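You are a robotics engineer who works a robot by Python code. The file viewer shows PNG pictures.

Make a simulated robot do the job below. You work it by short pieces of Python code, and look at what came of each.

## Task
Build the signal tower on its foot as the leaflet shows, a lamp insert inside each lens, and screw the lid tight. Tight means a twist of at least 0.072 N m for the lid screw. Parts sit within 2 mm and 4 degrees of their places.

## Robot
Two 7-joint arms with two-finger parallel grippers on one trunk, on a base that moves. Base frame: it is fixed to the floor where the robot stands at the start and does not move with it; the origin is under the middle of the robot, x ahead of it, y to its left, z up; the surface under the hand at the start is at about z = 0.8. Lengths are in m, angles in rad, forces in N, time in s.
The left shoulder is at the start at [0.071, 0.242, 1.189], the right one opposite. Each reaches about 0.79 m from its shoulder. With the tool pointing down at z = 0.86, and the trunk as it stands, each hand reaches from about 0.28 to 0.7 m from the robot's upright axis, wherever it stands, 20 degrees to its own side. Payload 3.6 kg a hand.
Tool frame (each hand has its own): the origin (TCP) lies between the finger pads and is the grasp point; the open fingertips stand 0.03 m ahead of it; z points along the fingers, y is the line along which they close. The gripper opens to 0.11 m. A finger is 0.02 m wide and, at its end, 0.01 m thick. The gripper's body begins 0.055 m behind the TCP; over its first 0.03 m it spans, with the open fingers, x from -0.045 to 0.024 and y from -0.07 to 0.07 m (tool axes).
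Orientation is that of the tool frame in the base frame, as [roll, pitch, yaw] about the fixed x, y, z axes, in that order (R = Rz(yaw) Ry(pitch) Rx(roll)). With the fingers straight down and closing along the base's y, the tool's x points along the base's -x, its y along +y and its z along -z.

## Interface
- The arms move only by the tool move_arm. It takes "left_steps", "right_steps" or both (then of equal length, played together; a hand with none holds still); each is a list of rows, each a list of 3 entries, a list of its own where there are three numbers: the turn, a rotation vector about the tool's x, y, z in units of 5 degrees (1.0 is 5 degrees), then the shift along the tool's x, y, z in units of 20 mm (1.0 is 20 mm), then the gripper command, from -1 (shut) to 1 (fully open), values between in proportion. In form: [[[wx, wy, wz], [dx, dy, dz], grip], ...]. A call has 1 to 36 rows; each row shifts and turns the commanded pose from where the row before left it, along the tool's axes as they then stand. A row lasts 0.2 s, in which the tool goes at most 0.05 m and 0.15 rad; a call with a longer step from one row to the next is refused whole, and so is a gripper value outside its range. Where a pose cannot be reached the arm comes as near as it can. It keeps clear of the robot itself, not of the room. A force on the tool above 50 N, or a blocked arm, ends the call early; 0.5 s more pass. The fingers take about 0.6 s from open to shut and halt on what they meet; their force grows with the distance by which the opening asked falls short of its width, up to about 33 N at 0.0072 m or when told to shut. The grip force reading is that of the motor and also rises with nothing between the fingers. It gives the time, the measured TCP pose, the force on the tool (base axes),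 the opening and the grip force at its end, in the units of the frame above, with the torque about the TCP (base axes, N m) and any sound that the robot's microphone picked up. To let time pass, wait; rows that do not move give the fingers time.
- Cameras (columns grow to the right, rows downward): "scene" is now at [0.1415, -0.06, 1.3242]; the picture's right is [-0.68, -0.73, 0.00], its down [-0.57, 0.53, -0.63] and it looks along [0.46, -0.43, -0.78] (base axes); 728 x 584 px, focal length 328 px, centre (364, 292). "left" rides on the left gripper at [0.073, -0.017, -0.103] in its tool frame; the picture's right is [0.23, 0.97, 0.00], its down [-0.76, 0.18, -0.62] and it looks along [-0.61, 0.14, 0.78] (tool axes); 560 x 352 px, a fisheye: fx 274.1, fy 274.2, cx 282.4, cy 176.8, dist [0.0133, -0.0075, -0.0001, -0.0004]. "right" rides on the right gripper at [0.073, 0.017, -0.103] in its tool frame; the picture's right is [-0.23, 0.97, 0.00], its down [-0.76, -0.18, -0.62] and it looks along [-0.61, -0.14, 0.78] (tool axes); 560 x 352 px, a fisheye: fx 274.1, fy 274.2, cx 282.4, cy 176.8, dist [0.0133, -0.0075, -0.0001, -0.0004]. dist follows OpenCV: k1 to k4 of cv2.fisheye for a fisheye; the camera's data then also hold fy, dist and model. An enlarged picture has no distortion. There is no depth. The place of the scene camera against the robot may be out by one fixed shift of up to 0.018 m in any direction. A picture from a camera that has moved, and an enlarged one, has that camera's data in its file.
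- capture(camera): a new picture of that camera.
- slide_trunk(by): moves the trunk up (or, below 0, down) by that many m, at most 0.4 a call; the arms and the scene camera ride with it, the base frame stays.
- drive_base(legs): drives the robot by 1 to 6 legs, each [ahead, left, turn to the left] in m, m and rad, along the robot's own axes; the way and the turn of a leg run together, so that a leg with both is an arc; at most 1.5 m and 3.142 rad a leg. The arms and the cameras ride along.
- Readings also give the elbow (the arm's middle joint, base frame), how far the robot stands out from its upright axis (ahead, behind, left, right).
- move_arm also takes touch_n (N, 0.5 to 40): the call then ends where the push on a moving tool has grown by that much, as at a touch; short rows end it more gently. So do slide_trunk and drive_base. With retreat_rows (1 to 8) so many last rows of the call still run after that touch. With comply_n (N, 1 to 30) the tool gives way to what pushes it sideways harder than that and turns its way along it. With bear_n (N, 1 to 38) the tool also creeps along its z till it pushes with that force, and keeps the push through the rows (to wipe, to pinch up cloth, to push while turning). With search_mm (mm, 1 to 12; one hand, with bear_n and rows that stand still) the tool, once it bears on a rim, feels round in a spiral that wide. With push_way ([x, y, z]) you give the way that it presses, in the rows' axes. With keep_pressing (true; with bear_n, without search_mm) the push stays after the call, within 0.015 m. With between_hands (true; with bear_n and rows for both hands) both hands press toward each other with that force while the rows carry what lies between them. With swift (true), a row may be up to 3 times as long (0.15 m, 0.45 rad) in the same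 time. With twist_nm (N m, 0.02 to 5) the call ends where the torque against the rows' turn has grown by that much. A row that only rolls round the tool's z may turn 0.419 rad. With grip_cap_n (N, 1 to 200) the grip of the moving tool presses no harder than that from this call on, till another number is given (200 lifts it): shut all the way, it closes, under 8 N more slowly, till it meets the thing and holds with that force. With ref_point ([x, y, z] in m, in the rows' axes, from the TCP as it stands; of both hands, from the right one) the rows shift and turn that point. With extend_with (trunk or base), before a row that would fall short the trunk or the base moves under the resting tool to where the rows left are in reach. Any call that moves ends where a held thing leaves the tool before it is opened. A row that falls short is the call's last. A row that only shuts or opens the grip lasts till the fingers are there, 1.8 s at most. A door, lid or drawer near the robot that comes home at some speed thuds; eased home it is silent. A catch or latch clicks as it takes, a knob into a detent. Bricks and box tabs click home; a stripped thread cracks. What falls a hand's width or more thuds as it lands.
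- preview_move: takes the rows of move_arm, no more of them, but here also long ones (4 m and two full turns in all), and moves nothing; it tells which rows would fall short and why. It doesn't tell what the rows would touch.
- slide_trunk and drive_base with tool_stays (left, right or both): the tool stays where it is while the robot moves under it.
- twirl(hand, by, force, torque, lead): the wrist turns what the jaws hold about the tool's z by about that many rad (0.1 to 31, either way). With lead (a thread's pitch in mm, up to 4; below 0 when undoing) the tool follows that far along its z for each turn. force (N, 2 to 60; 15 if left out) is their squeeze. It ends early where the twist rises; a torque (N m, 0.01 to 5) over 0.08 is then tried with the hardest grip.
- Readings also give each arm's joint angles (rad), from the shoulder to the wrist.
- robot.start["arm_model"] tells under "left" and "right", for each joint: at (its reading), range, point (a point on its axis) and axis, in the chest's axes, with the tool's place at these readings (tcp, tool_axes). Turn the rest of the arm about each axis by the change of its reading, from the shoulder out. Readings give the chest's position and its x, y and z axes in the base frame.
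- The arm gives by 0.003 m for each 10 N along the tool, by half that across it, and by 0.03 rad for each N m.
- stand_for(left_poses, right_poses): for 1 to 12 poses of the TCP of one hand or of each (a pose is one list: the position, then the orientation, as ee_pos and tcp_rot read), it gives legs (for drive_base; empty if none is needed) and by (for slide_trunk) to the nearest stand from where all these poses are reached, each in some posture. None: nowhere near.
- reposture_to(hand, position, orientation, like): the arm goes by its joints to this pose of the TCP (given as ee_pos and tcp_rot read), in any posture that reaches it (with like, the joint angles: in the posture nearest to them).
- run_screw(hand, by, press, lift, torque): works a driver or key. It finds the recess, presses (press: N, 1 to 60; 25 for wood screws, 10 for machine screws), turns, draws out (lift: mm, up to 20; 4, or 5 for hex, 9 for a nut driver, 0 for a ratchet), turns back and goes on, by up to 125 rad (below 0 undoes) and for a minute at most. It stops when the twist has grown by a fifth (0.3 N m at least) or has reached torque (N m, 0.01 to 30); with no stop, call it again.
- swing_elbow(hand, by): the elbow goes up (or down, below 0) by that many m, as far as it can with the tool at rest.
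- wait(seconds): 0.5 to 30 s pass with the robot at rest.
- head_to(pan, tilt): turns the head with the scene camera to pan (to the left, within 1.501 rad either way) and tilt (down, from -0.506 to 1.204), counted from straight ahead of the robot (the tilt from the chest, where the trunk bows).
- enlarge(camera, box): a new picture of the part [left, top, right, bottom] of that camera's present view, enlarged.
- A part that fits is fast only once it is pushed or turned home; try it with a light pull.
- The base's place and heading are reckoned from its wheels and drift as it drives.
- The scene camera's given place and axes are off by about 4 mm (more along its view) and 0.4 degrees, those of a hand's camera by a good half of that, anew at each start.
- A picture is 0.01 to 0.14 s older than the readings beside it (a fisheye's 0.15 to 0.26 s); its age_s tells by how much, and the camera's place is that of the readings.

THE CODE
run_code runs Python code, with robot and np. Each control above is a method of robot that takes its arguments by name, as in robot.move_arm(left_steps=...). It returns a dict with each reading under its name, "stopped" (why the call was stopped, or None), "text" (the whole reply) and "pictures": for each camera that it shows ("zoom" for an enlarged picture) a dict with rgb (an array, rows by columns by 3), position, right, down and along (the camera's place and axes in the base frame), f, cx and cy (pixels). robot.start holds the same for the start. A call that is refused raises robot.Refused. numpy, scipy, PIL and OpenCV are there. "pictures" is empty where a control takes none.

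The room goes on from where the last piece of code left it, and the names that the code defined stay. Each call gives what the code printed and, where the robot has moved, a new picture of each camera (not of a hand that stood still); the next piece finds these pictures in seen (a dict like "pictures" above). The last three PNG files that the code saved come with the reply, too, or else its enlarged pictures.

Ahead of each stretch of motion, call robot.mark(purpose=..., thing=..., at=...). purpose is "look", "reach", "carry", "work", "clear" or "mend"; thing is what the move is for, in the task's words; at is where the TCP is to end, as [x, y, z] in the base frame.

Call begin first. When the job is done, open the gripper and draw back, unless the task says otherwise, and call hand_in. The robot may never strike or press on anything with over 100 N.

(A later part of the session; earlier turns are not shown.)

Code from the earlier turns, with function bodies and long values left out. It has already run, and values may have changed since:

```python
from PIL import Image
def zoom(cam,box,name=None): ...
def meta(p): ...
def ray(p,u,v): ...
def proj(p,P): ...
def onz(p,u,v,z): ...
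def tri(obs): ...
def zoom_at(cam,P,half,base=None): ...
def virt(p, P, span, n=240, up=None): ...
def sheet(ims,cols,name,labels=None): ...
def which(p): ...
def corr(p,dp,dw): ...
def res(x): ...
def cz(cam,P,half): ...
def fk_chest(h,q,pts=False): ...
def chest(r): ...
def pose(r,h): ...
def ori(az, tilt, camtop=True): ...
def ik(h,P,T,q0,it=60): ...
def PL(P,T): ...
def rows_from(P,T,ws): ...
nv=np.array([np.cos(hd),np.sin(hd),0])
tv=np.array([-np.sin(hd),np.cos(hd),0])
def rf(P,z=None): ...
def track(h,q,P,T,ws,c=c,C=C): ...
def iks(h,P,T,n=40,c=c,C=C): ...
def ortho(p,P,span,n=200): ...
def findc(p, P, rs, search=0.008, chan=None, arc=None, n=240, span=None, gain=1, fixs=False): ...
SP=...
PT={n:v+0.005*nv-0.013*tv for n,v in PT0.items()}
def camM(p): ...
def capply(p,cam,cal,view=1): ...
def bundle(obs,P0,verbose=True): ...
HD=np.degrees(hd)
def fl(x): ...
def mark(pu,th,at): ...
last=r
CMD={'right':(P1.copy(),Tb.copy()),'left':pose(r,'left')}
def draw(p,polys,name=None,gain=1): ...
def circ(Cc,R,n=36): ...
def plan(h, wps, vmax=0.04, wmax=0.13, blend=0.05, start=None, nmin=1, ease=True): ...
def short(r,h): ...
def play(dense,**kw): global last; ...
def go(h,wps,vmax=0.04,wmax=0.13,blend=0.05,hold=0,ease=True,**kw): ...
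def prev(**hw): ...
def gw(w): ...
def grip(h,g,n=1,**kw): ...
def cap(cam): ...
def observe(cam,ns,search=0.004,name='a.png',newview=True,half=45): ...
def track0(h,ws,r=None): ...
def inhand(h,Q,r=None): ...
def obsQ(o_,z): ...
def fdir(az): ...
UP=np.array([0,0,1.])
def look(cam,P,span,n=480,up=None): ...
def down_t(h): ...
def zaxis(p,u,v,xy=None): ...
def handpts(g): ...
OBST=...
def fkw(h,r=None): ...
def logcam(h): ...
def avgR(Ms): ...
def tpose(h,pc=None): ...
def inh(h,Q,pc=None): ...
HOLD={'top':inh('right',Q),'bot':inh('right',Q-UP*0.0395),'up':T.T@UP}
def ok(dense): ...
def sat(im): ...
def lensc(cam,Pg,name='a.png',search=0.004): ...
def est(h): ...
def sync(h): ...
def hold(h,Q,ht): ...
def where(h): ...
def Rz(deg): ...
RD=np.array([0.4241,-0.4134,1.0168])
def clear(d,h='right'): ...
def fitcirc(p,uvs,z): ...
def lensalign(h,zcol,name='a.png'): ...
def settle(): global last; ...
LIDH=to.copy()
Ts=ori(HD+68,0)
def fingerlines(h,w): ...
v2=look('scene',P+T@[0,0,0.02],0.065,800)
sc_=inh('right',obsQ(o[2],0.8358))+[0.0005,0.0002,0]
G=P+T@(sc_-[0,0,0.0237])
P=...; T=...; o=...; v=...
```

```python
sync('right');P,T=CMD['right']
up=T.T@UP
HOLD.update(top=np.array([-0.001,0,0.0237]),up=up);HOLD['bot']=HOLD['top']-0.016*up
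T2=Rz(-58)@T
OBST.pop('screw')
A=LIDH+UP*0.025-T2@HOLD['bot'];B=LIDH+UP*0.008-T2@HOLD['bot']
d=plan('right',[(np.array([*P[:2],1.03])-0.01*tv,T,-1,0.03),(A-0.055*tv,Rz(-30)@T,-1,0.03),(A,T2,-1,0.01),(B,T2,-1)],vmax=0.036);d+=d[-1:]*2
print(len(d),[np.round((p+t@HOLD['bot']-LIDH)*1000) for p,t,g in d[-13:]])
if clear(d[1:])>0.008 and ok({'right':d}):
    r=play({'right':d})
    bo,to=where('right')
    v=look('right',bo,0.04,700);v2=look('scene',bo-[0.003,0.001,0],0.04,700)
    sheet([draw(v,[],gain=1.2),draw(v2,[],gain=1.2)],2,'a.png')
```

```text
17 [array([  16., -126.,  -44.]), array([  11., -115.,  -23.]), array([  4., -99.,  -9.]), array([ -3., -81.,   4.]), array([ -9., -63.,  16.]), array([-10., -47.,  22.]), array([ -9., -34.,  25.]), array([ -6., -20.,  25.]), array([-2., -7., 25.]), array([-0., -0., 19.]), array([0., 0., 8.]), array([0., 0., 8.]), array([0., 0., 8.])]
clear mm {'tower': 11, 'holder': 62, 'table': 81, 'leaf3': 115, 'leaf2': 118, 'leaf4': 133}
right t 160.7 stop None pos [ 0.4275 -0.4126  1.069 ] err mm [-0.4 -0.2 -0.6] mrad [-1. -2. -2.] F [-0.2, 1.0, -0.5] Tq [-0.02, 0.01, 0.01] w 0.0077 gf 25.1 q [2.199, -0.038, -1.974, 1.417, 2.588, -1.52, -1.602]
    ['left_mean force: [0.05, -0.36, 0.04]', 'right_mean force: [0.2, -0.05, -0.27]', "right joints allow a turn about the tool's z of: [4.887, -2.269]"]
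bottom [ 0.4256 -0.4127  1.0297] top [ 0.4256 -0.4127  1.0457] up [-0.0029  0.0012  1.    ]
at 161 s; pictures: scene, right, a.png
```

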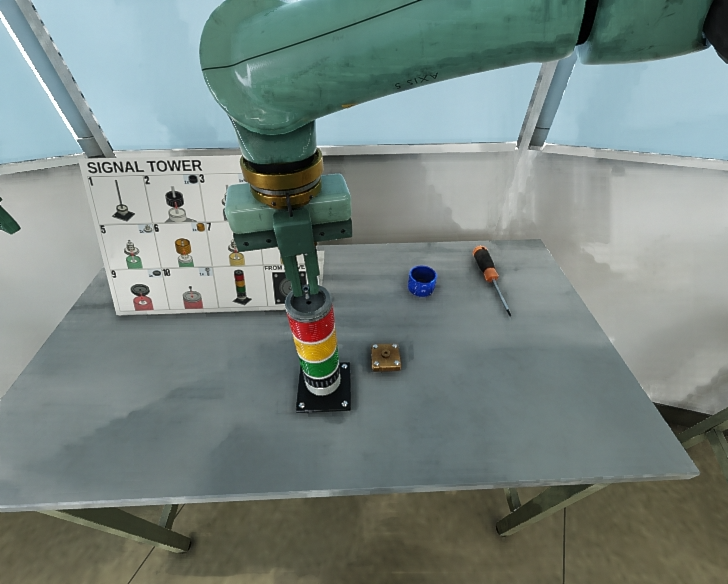

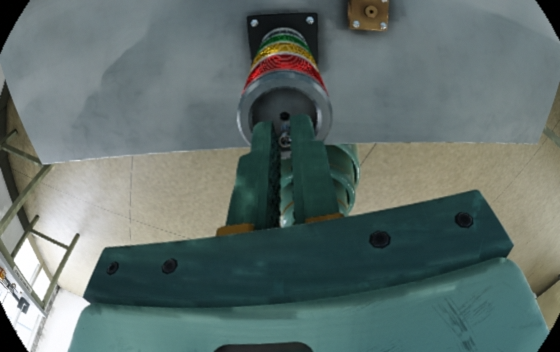

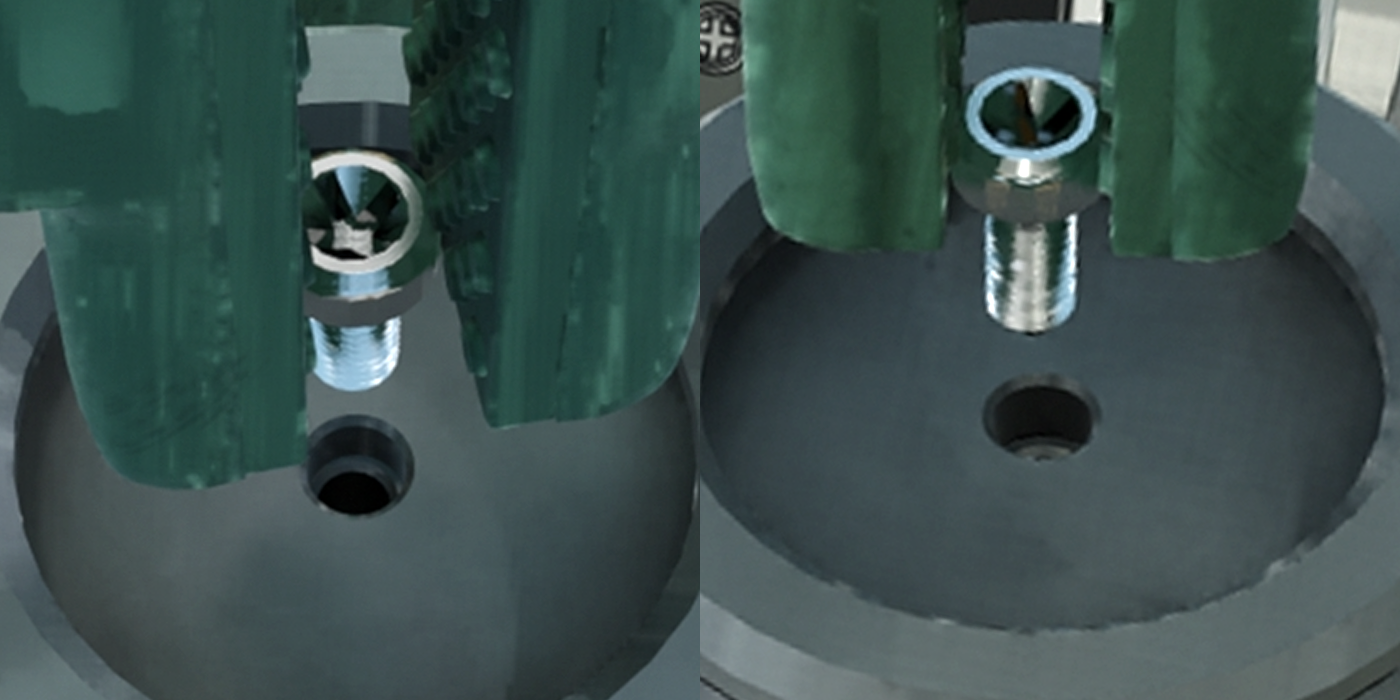

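```python
Ht,e1=tri([(v,358,213),(v2,331,113)]);Tp,e2=tri([(v,354,354),(v2,330,304)]);Ho,e3=tri([(v,359,467),(v2,341,417)])
print(Ht,Tp,Ho,e1,e2,e3);print('axis',Ht-Tp,'hole-tip',Ho-Tp)
for vv,a,b,c_ in((v,(358,213),(354,354),(359,467)),(v2,(331,113),(330,304),(341,417))):
    z0=1.0219 if vv is v else 1.0208
    print(onz(vv,*a,z0+Ht[2]-Ho[2]),onz(vv,*b,z0+Tp[2]-Ho[2]),onz(vv,*c_,z0))
print(inh('right',onz(v,358,213,1.0219+Ht[2]-Ho[2])))
```

```text
[ 0.4261 -0.4126  1.0455] [ 0.4261 -0.4127  1.03  ] [ 0.4278 -0.4131  1.0188] [np.float64(0.23), np.float64(0.23)] [np.float64(0.09), np.float64(0.09)] [np.float64(0.36), np.float64(0.36)]
axis [-0.      0.0001  0.0154] hole-tip [ 0.0017 -0.0005 -0.0113]
[ 0.4279 -0.4129  1.0486] [ 0.4277 -0.4131  1.0332] [ 0.4293 -0.4132  1.0219]
[ 0.4239 -0.4127  1.0475] [ 0.4241 -0.4126  1.0321] [ 0.4258 -0.4133  1.0208]
[ 0.0002 -0.0001  0.021 ]
at 161 s; pictures: none, as the robot has not moved
```

```python
ps=look('scene',RD+UP*0.008,0.075,300)['src'];ph=look('right',LIDH+UP*0.004,0.075,300)['src']
arcS=np.r_[np.linspace(-20,200,70)];arcH=np.r_[np.linspace(170,370,70)]
ims=[]
for p_,z0,arc,c0 in((ps,1.0263,arcS,[0.4255,-0.4133]),(ph,1.0274,arcH,[0.4293,-0.4132])):
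    for R_ in(0.0218,0.0268):
        Q,s_,im=findc(p_,np.array([*c0,z0]),[(R_,0)],0.003,arc=arc,n=450,span=0.07,gain=1.4);print(Q,R_*s_);ims.append(im)
sheet(ims,2,'a.png')
P,T=tpose('right');print(P,est('right')[0])
sheet([draw(v,fingerlines('right',0.009),gain=1.2),draw(v2,fingerlines('right',0.009),gain=1.2)],2,'b.png')
```

```text
[ 0.4264 -0.4135  1.0263] 0.02204823972102318
[ 0.4263 -0.4135  1.0263] 0.027078806666260422
[ 0.4289 -0.4133  1.0274] 0.021838502892050755
[ 0.4289 -0.4133  1.0274] 0.026819615467997323
[ 0.4277 -0.413   1.0696] [ 0.4267 -0.4128  1.0694]
at 161 s; pictures: a.png, b.png
```

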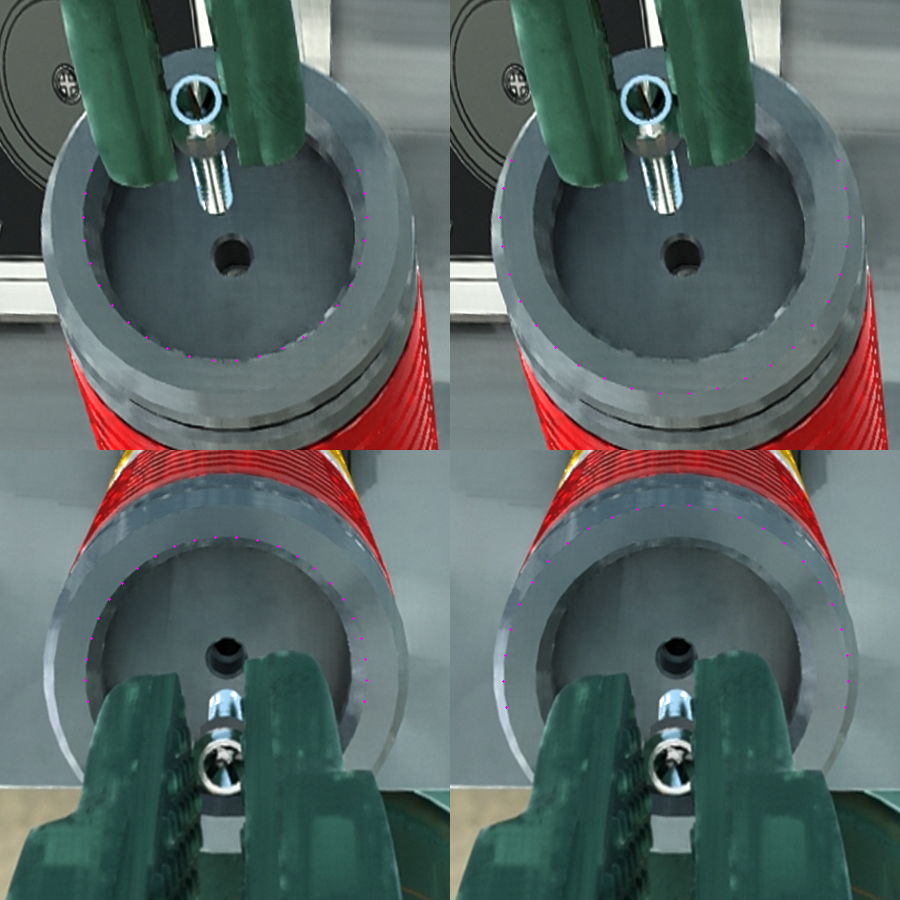

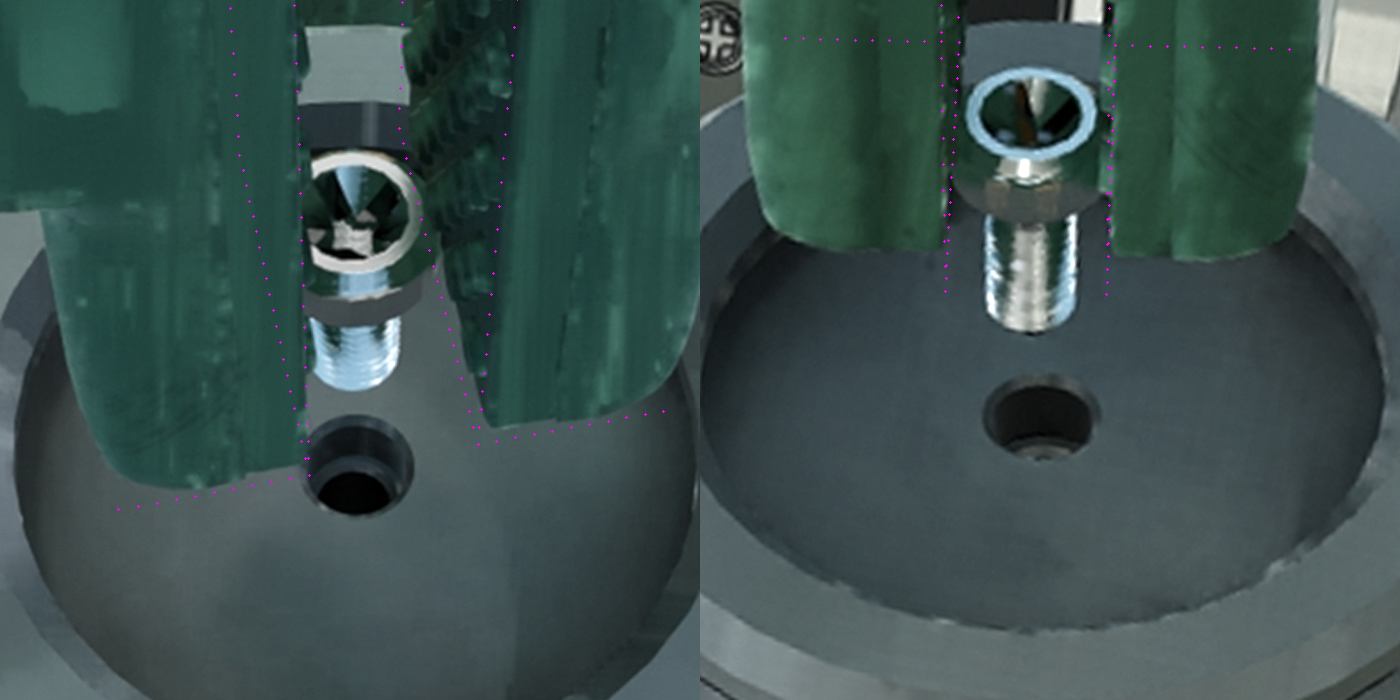

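```python
HOLD['top']=np.array([-0.0015,0,0.0235]);HOLD['bot']=HOLD['top']-0.0158*HOLD['up']
P,T=CMD['right'];P2=P+[0.0017,-0.0005,0]
r=play({'right':[(P2-UP*z,T,-1) for z in(0.003,0.0065,0.009,0.009,0.009)]})
bo,to=where('right')
v=look('right',bo,0.03,700);v2=look('scene',bo-[0.001,0.001,0],0.03,700)
sheet([draw(v,[],gain=1.3),draw(v2,[],gain=1.3)],2,'a.png')
```

```text
right t 162.1 stop None pos [ 0.4281 -0.4148  1.061 ] err mm [-1.5 -1.9  0.4] mrad [ 1. -2. -2.] F [-0.6, -0.1, 0.2] Tq [0.0, 0.01, -0.03] w 0.0077 gf 25.6 q [2.18, -0.04, -1.977, 1.417, 2.566, -1.506, -1.602]
    ['left_mean force: [-0.07, -0.09, -0.2]', 'right_mean force: [0.01, -0.14, -0.08]', "right joints allow a turn about the tool's z of: [4.887, -2.269]"]
bottom [ 0.4263 -0.4133  1.0218] top [ 0.4262 -0.4133  1.0376] up [-0.003  -0.0009  1.    ]
at 162 s; pictures: scene, right, a.png
```

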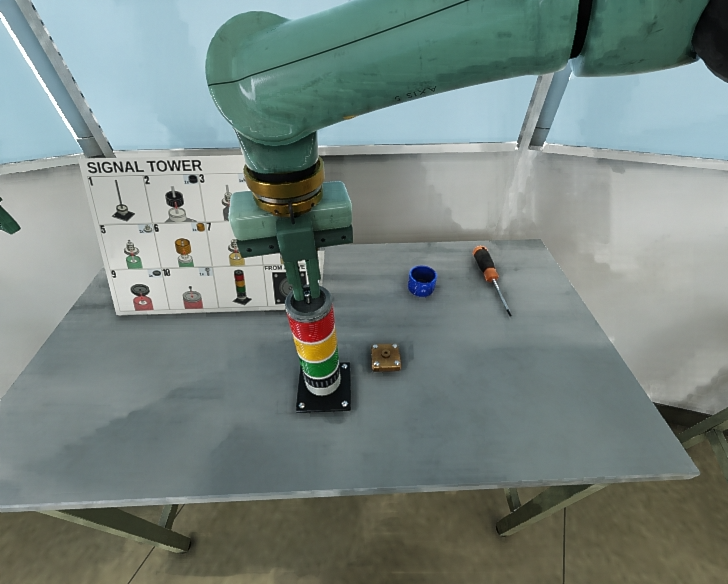

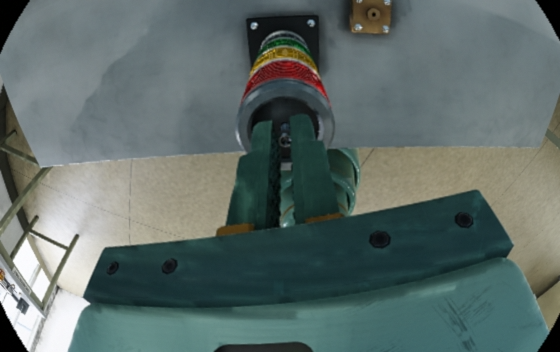

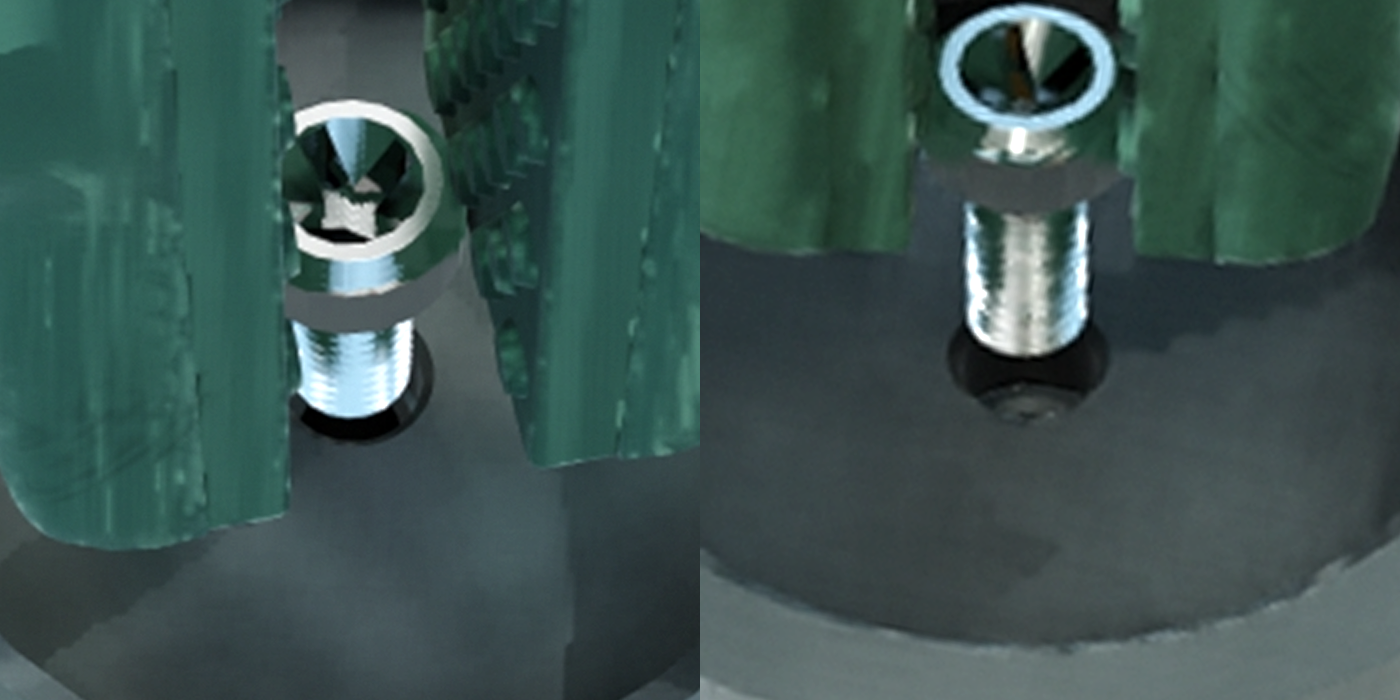

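```python
Tp,e2=tri([(v,355,368),(v2,327,315)]);Ho,e3=tri([(v,357,375),(v2,328,363)]);print(Ho-Tp,Ho)
P,T=CMD['right'];P2=P+0.85*np.r_[(Ho-Tp)[:2],0]
r=play({'right':[(P2-UP*z,T,-1) for z in np.arange(0.0008,0.0125,0.0012)]},touch_n=3)
settle();bo,to=where('right');print(last['right_mean force'])
v=look('right',to-UP*0.008,0.03,700);v2=look('scene',to-[0.001,0.001,0.008],0.03,700)
sheet([draw(v,[],gain=1.3),draw(v2,[],gain=1.3)],2,'a.png')
```

```text
[-0.0008  0.0002 -0.0022] [ 0.4265 -0.4133  1.0198]
right t 164.5 stop stopped in row 9 (right hand): the force on the tool changed by as much as was asked; the commanded pose now lies on the row's line, as far along as the tool got pos [ 0.4273 -0.4129  1.0529] err mm [-1.6 -0.1  3.9] mrad [-1. -4. -2.] F [1.1, -0.5, -1.2] Tq [-0.02, -0.03, -0.02] w 0.0076 gf 24.0 q [2.164, -0.038, -1.983, 1.429, 2.539, -1.489, -1.597]
    ["right joints allow a turn about the tool's z of: [4.887, -2.269]", "stopped in row 9 (right hand): the force on the tool changed by as much as was asked; the commanded pose now lies on the row's line, as far along as the tool got"]
bottom [ 0.4257 -0.4128  1.013 ] top [ 0.4256 -0.4128  1.0288] up [-0.0043  0.0007  1.    ]
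[-0.44, -0.67, 1.14]
at 165 s; pictures: scene, right, a.png
```

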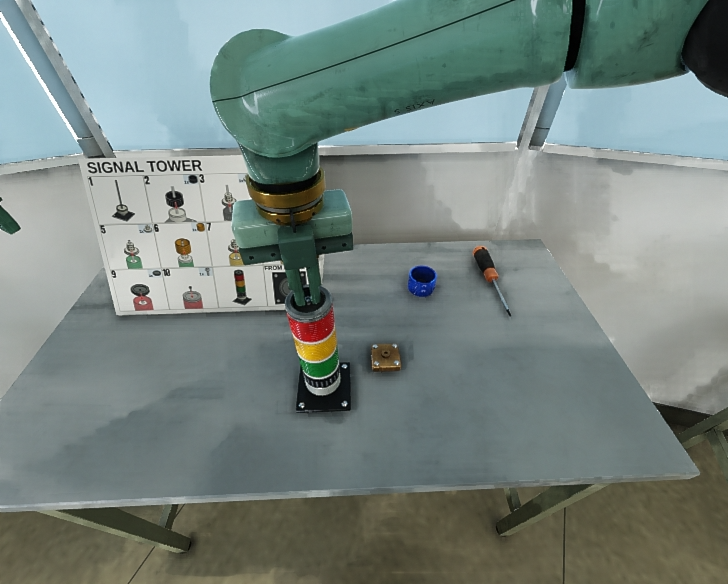

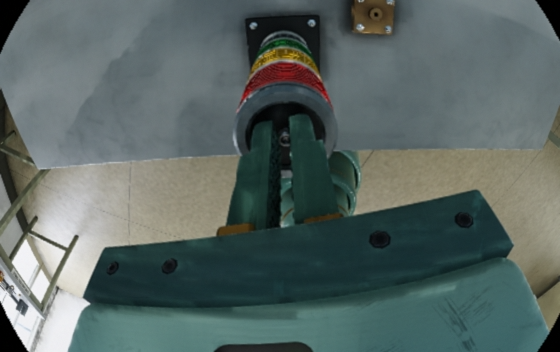

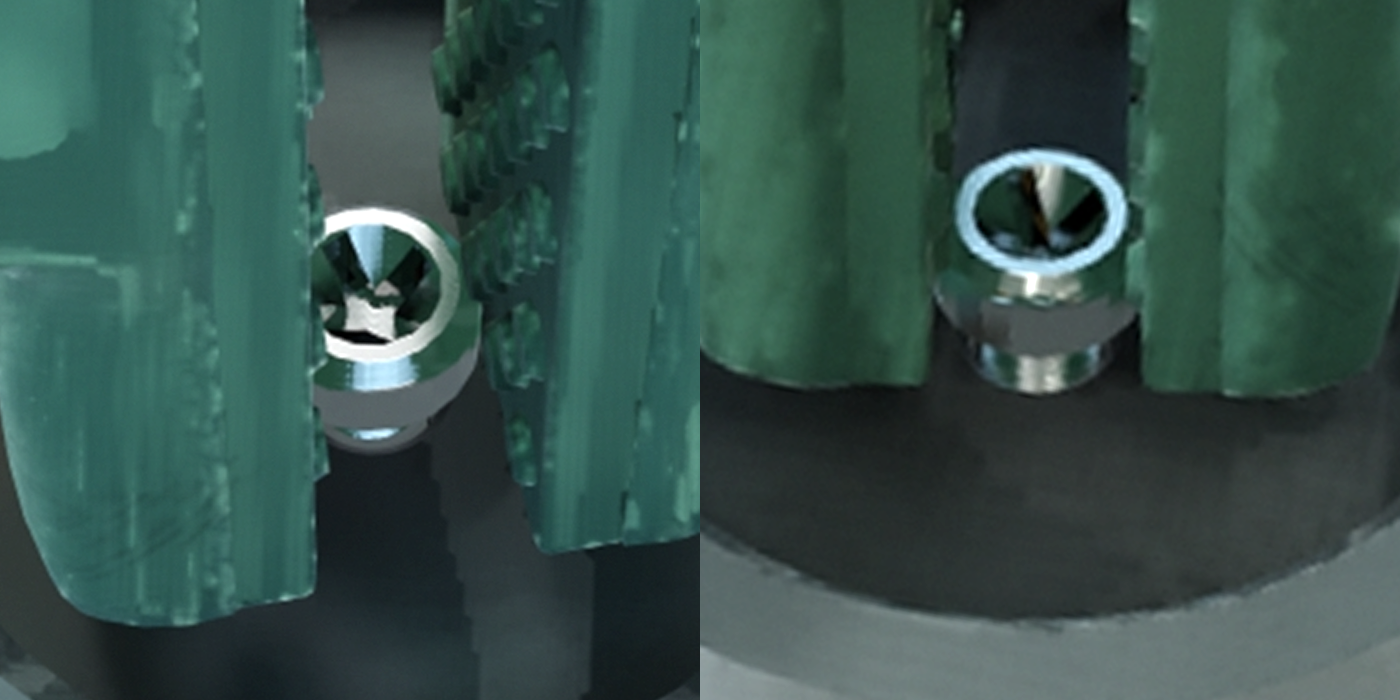

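```python
def roll_rows(total,g,step=0.36,dz=0.):
    n=int(np.ceil(abs(total)/step))+1
    w=np.ones(n);w[0]=w[-1]=0.5;w/=w.sum()
    return [[[0,0,float(total*k/np.radians(5))],[0,0,float(dz*k/0.02)],float(g)] for k in w]
def raw(h,rows,**kw):
    global last
    last=robot.move_arm(**{h+'_steps':rows},**kw);CMD[h]=pose(last,h);short(last,h);return last
def views(name='a.png',span=0.03):
    global v,v2
    P,T=tpose('right');v=look('right',P+T@[-0.001,0,0.028],span,700);v2=look('scene',np.array([0.4255,-0.4133,1.022]),span,700)
    sheet([draw(v,[],gain=1.3),draw(v2,[],gain=1.3)],2,name)
P0=est('right')[0];print(P0)
rows=roll_rows(4.1,-1,0.3)
t=robot.preview_move(right_steps=rows)['text'];print(t)
if 'every row' in t:
    mark('work','lid screw',P0)
    r=raw('right',rows,ref_point=[-0.0015,0,0],bear_n=3,comply_n=3,twist_nm=0.12)
    settle();print(last['right_mean force'],est('right')[0]);where('right');views()
```

```text
[ 0.4271 -0.413   1.0523]
every row is in reach
right t 168.5 stop None pos [ 0.4242 -0.4119  1.0516] err mm [0. 0. 0.] mrad [0. 0. 0.] F [0.1, 3.1, 2.0] Tq [0.03, 0.03, 0.0] w 0.0076 gf 23.6 q [2.414, -0.195, -2.313, 1.442, 2.883, -1.192, 2.171]
    ["right joints allow a turn about the tool's z of: [0.698, -6.283]"]
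[-0.14, 2.41, 1.4] [ 0.4237 -0.4113  1.0521]
bottom [ 0.4244 -0.4122  1.0128] top [ 0.4244 -0.4124  1.0286] up [ 0.0016 -0.0151  0.9999]
at 169 s; pictures: scene, right, a.png
```

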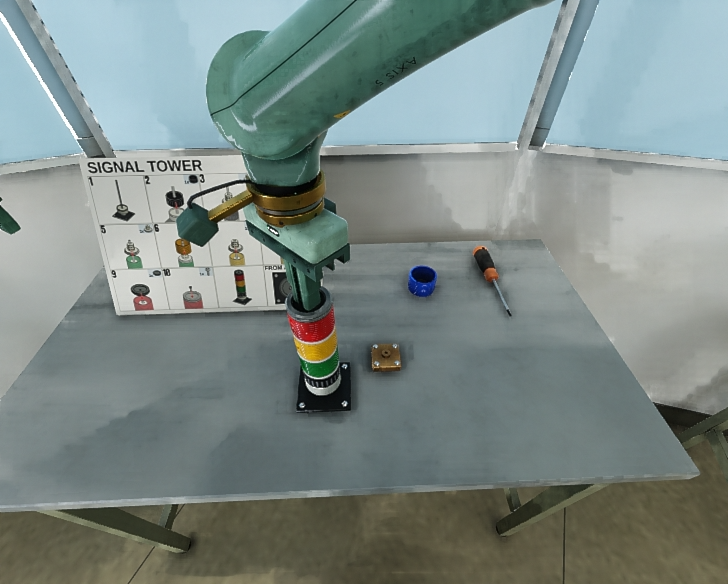

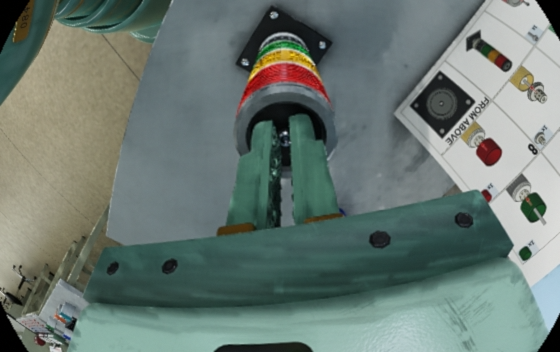

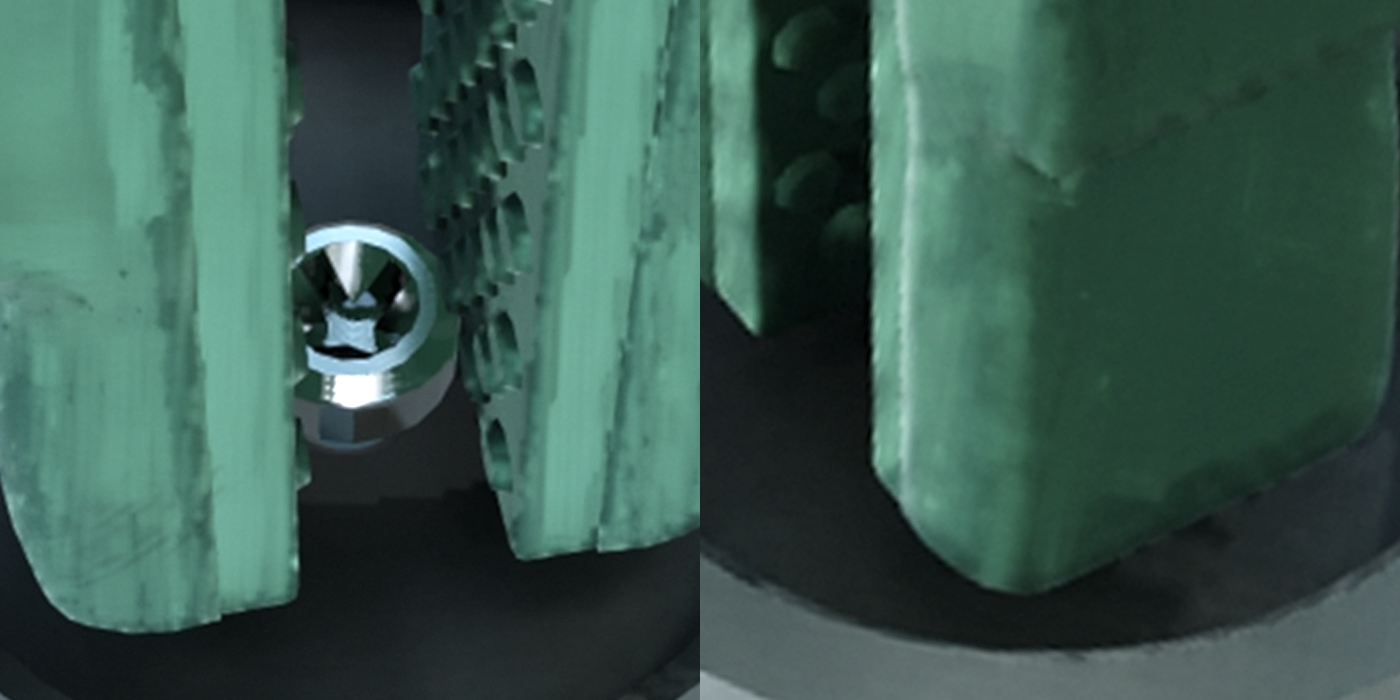

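```python
def lidfit(name='b.png',z0=1.026):
    P,T=tpose('right');ph=look('right',np.array([*P[:2],z0]),0.075,300)['src']
    d_=ph['position']-P;a0=np.degrees(np.arctan2(-d_@nv,-d_@tv));arc=a0+np.linspace(-95,95,70)
    Q,s_,im=findc(ph,np.array([*P[:2],z0]),[(0.02205,0),(0.0271,0)],0.004,arc=arc,n=500,span=0.075,gain=1.4)
    Q=ph['position']+(Q-ph['position'])/s_
    Image.fromarray(im).save(name);q=T.T@(Q-P);print('lid top centre in tool',np.round(q*1000,2),'scale',round(s_,4));return q
q=lidfit()
P,T=tpose('right');o_,d_=ray(v,352,300);o_=T.T@(o_-P);d_=T.T@d_
print('head on lid axis',o_+d_*(q[0]-o_[0])/d_[0]);print('tool z',est('right')[1][:,2])
```

```text
lid top centre in tool [-1.11  0.23 25.09] scale 1.0121
head on lid axis [-0.0011 -0.0001  0.024 ]
tool z [-0.0008  0.0087 -1.    ]
at 169 s; pictures: b.png
```

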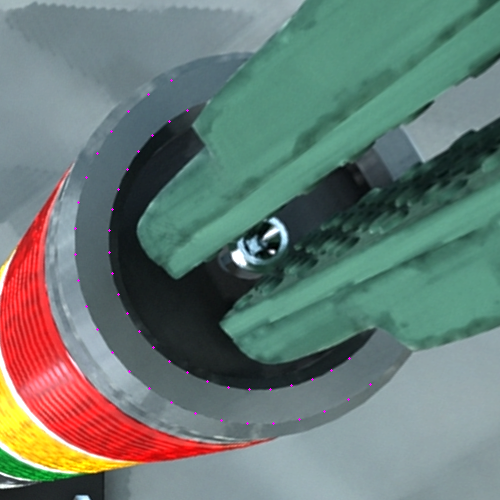

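```python
P,T=est('right')
wl=T.T@np.cross(T[:,2],-UP)
go_=gw(0.013)
def row(w=(0,0,0),d=(0,0,0),g=-1): return [fl(np.array(w)/np.radians(5)),fl(np.array(d)/0.02),float(g)]
dl_=np.array([-0.0012,0,-0.0045])-np.cross(wl,[0,0,0.026])+T.T@np.array([0,0.0003,0])
rows=[row(g=go_),row(wl,dl_,go_)]+roll_rows(-4.8,go_,0.4)+[row(d=(0,0,0.004),g=go_),row(g=go_)]
t=robot.preview_move(right_steps=rows)['text'];print(t)
if 'every row' in t:
    r=raw('right',rows);settle();print(last['right_mean force'],est('right'));q=lidfit();views(span=0.045)
```

```text
every row is in reach
right t 172.8 stop None pos [ 0.4246 -0.413   1.0513] err mm [0. 0. 0.] mrad [0. 0. 0.] F [0.1, -0.1, -0.1] Tq [0.01, 0.0, 0.0] w 0.0135 gf 0.0 q [1.573, -0.019, -1.232, 1.436, 2.306, -2.426, -1.684]
    ["right joints allow a turn about the tool's z of: [5.585, -1.571]"]
[0.05, 0.02, 0.29] (array([ 0.4249, -0.413 ,  1.0515]), array([[ 0.8228,  0.5683, -0.0024],
       [ 0.5683, -0.8228, -0.0055],
       [-0.0051,  0.0031, -1.    ]]))
lid top centre in tool [ 1.37 -0.07 24.54] scale 1.0085
at 173 s; pictures: scene, right, b.png, a.png
```

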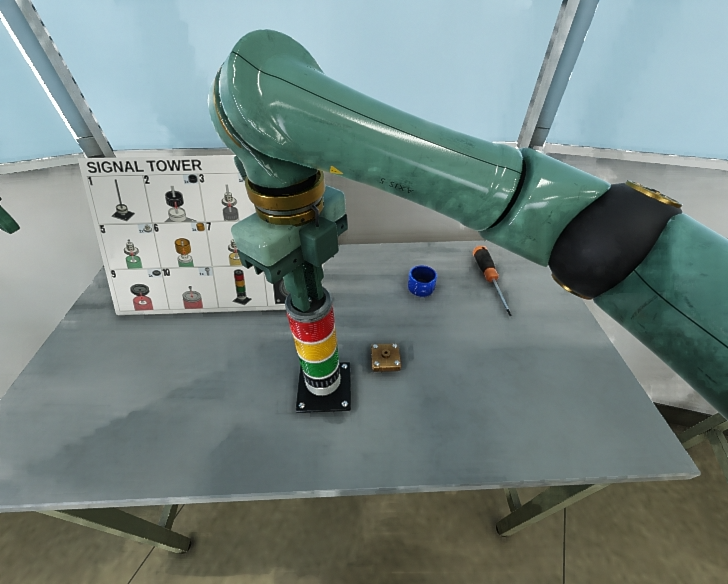

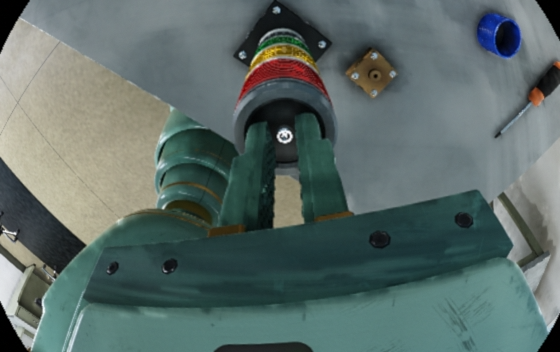

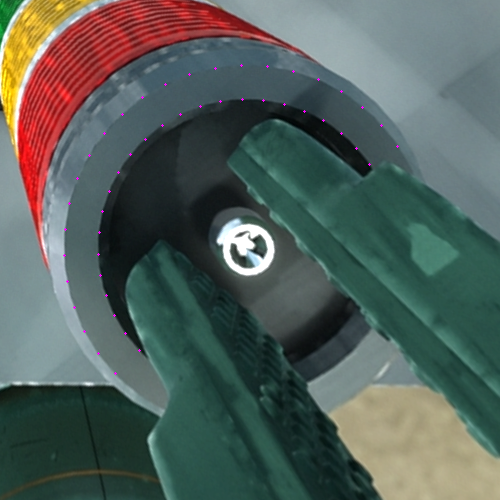

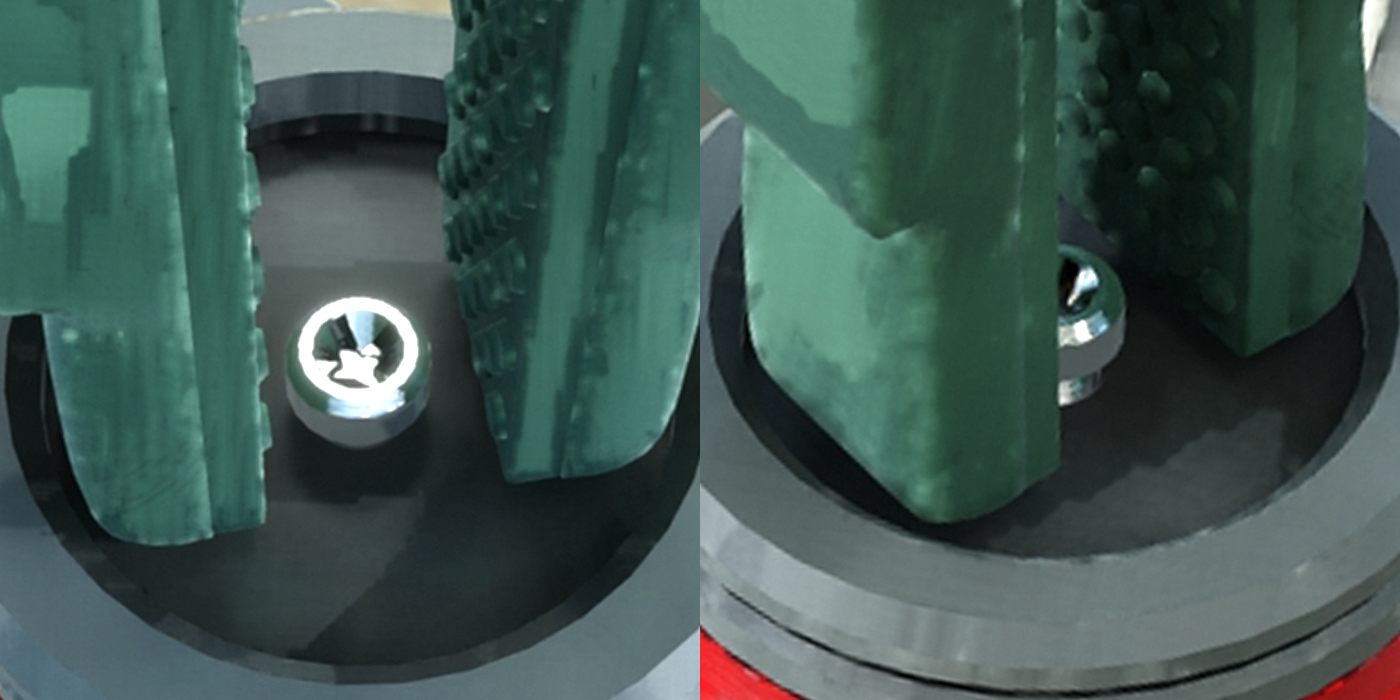

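```python
r=raw('right',[row(d=(0.0011,0,-0.0005),g=go_),row(g=-1)],grip_cap_n=25)
P0=est('right')[0];print(P0)
r=raw('right',roll_rows(4.05,-1,0.3),bear_n=6,comply_n=3,twist_nm=0.12)
settle();print(last['right_mean force'],est('right'));q=lidfit();views()
```

```text
right t 174.1 stop None pos [ 0.4262 -0.4121  1.0519] err mm [0. 0. 0.] mrad [0. 0. 0.] F [-2.1, 0.6, -0.9] Tq [-0.01, 0.1, 0.02] w 0.0072 gf 26.8 q [1.576, -0.024, -1.232, 1.424, 2.309, -2.426, -1.684]
    ["right joints allow a turn about the tool's z of: [5.585, -1.571]"]
[ 0.4267 -0.4123  1.0522]
right t 177.5 stop None pos [ 0.4248 -0.4135  1.0511] err mm [0. 0. 0.] mrad [0. 0. 0.] F [-1.3, -0.9, 8.6] Tq [-0.01, 0.04, 0.02] w 0.0072 gf 27.5 q [2.21, -0.061, -2.039, 1.431, 2.588, -1.44, 1.709]
    ["right joints allow a turn about the tool's z of: [1.571, -5.585]"]
[-2.13, 0.64, 7.17] (array([ 0.425 , -0.4128,  1.0517]), array([[-0.9555,  0.295 , -0.0037],
       [ 0.295 ,  0.9555, -0.0039],
       [ 0.0024, -0.0048, -1.    ]]))
lid top centre in tool [ 0.64 -0.15 24.56] scale 1.0178
at 178 s; pictures: scene, right, b.png, a.png
```

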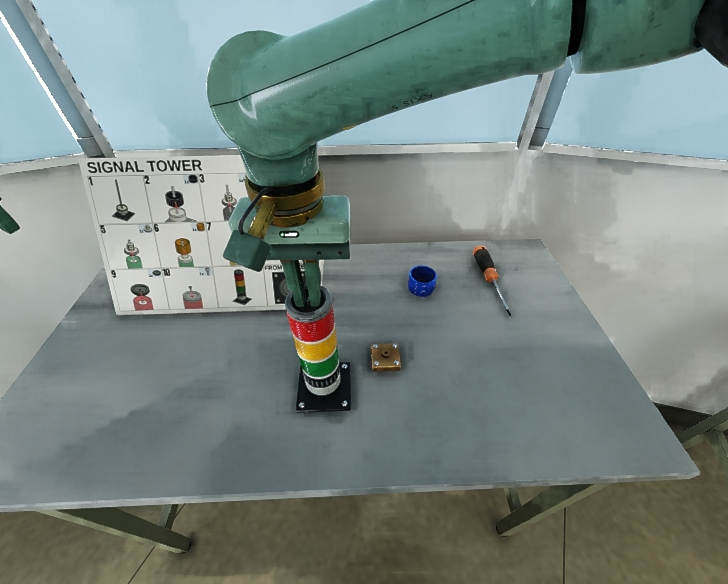

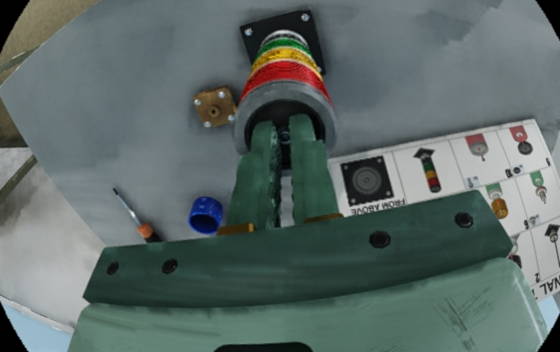

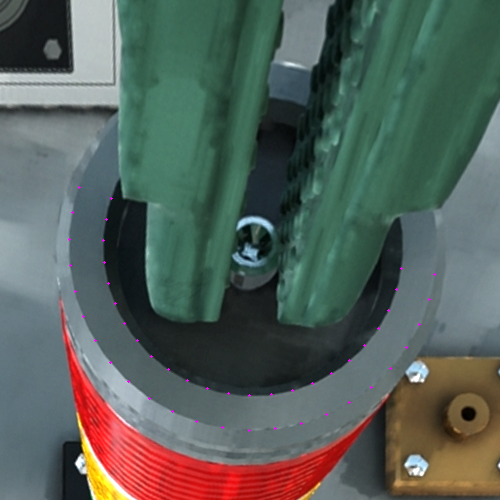

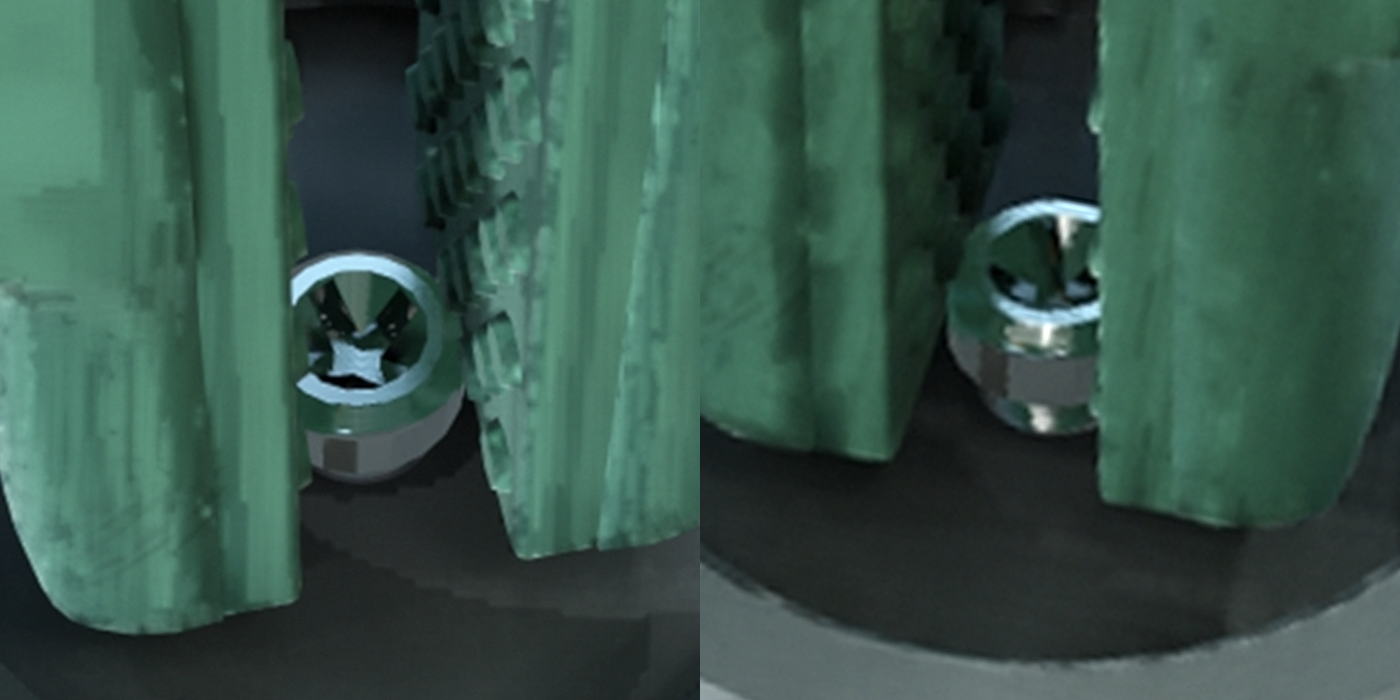

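```python
r=raw('right',[row(d=(0,0,-0.0018)),row(d=(0,0,-0.0018)),row(),row(),row()])
print(est('right'));views()
```

```text
right t 179.1 stop None pos [ 0.4249 -0.4135  1.0512] err mm [0. 0. 0.] mrad [0. 0. 0.] F [-2.5, 0.2, 0.0] Tq [0.04, 0.07, -0.01] w 0.0072 gf 27.4 q [2.183, -0.049, -2.002, 1.431, 2.562, -1.478, 1.742]
    ['left_mean force: [0.44, 0.18, 0.12]', 'right_mean force: [-1.91, 0.12, 0.44]', "right joints allow a turn about the tool's z of: [1.571, -5.585]"]
(array([ 0.4251, -0.4128,  1.0519]), array([[-0.9556,  0.2945, -0.0065],
       [ 0.2945,  0.9556, -0.0054],
       [ 0.0046, -0.0071, -1.    ]]))
at 179 s; pictures: scene, a.png
```

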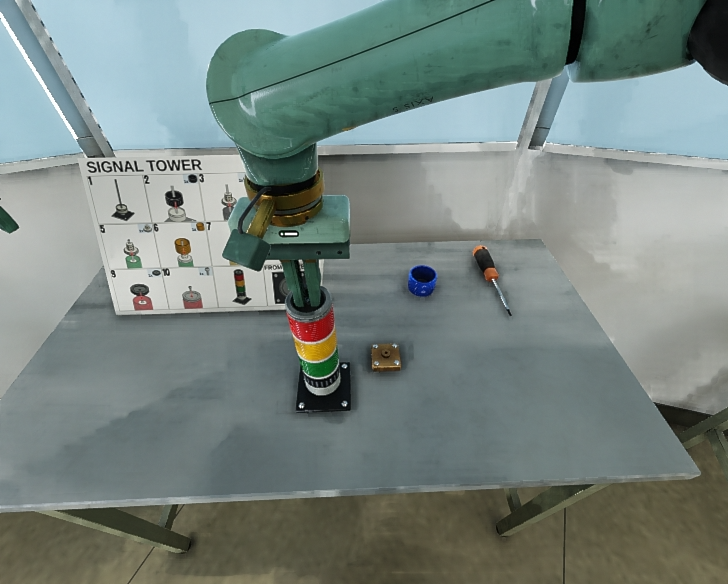

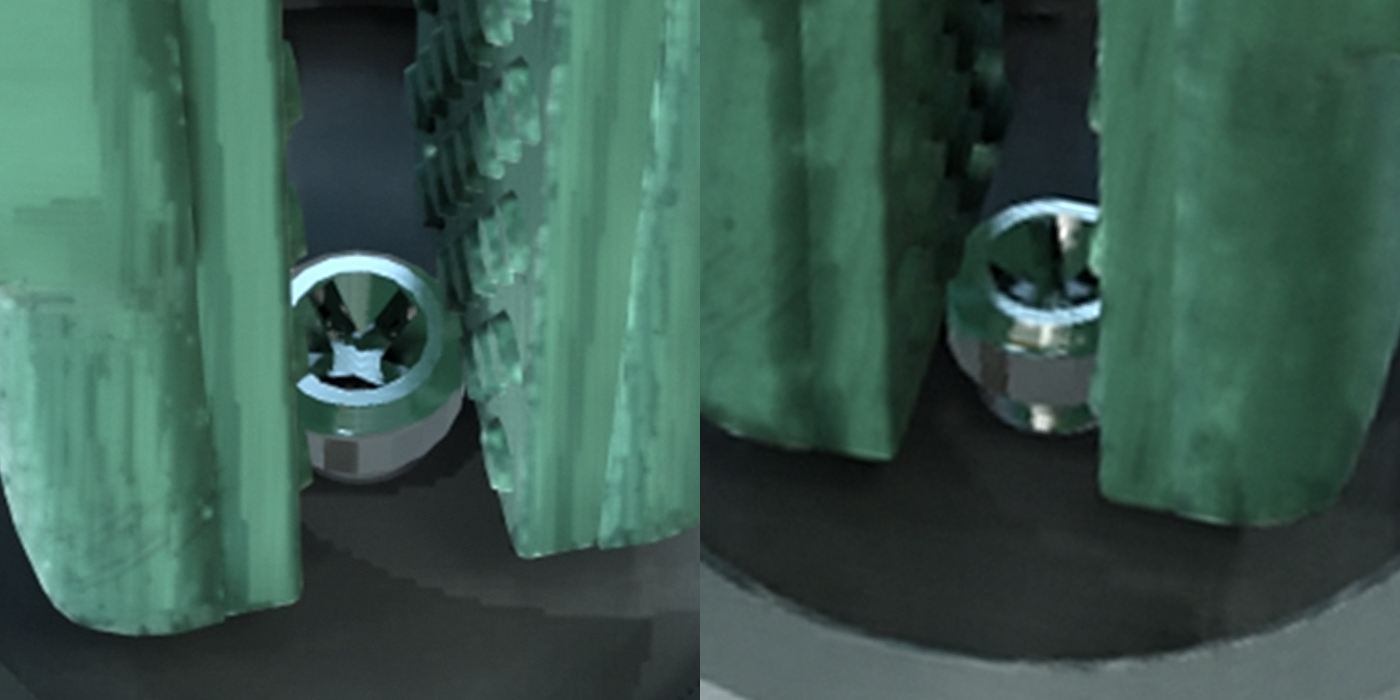

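```python
r=raw('right',[row(d=(0,0,-0.002)),row(),row(),row()])
print(est('right'));views()
```

```text
right t 180.0 stop None pos [ 0.4249 -0.4135  1.0512] err mm [0. 0. 0.] mrad [0. 0. 0.] F [-2.8, -0.9, -6.0] Tq [-0.01, 0.11, 0.01] w 0.0072 gf 27.4 q [2.183, -0.049, -2.002, 1.431, 2.564, -1.48, 1.742]
    ['left_mean force: [0.2, -0.02, 0.42]', 'right_mean force: [-1.9, -0.12, -5.23]', "right joints allow a turn about the tool's z of: [1.571, -5.585]"]
(array([ 0.4249, -0.4131,  1.0514]), array([[-0.9557,  0.2944, -0.0072],
       [ 0.2944,  0.9557, -0.0056],
       [ 0.0053, -0.0075, -1.    ]]))
at 180 s; pictures: scene, a.png
```

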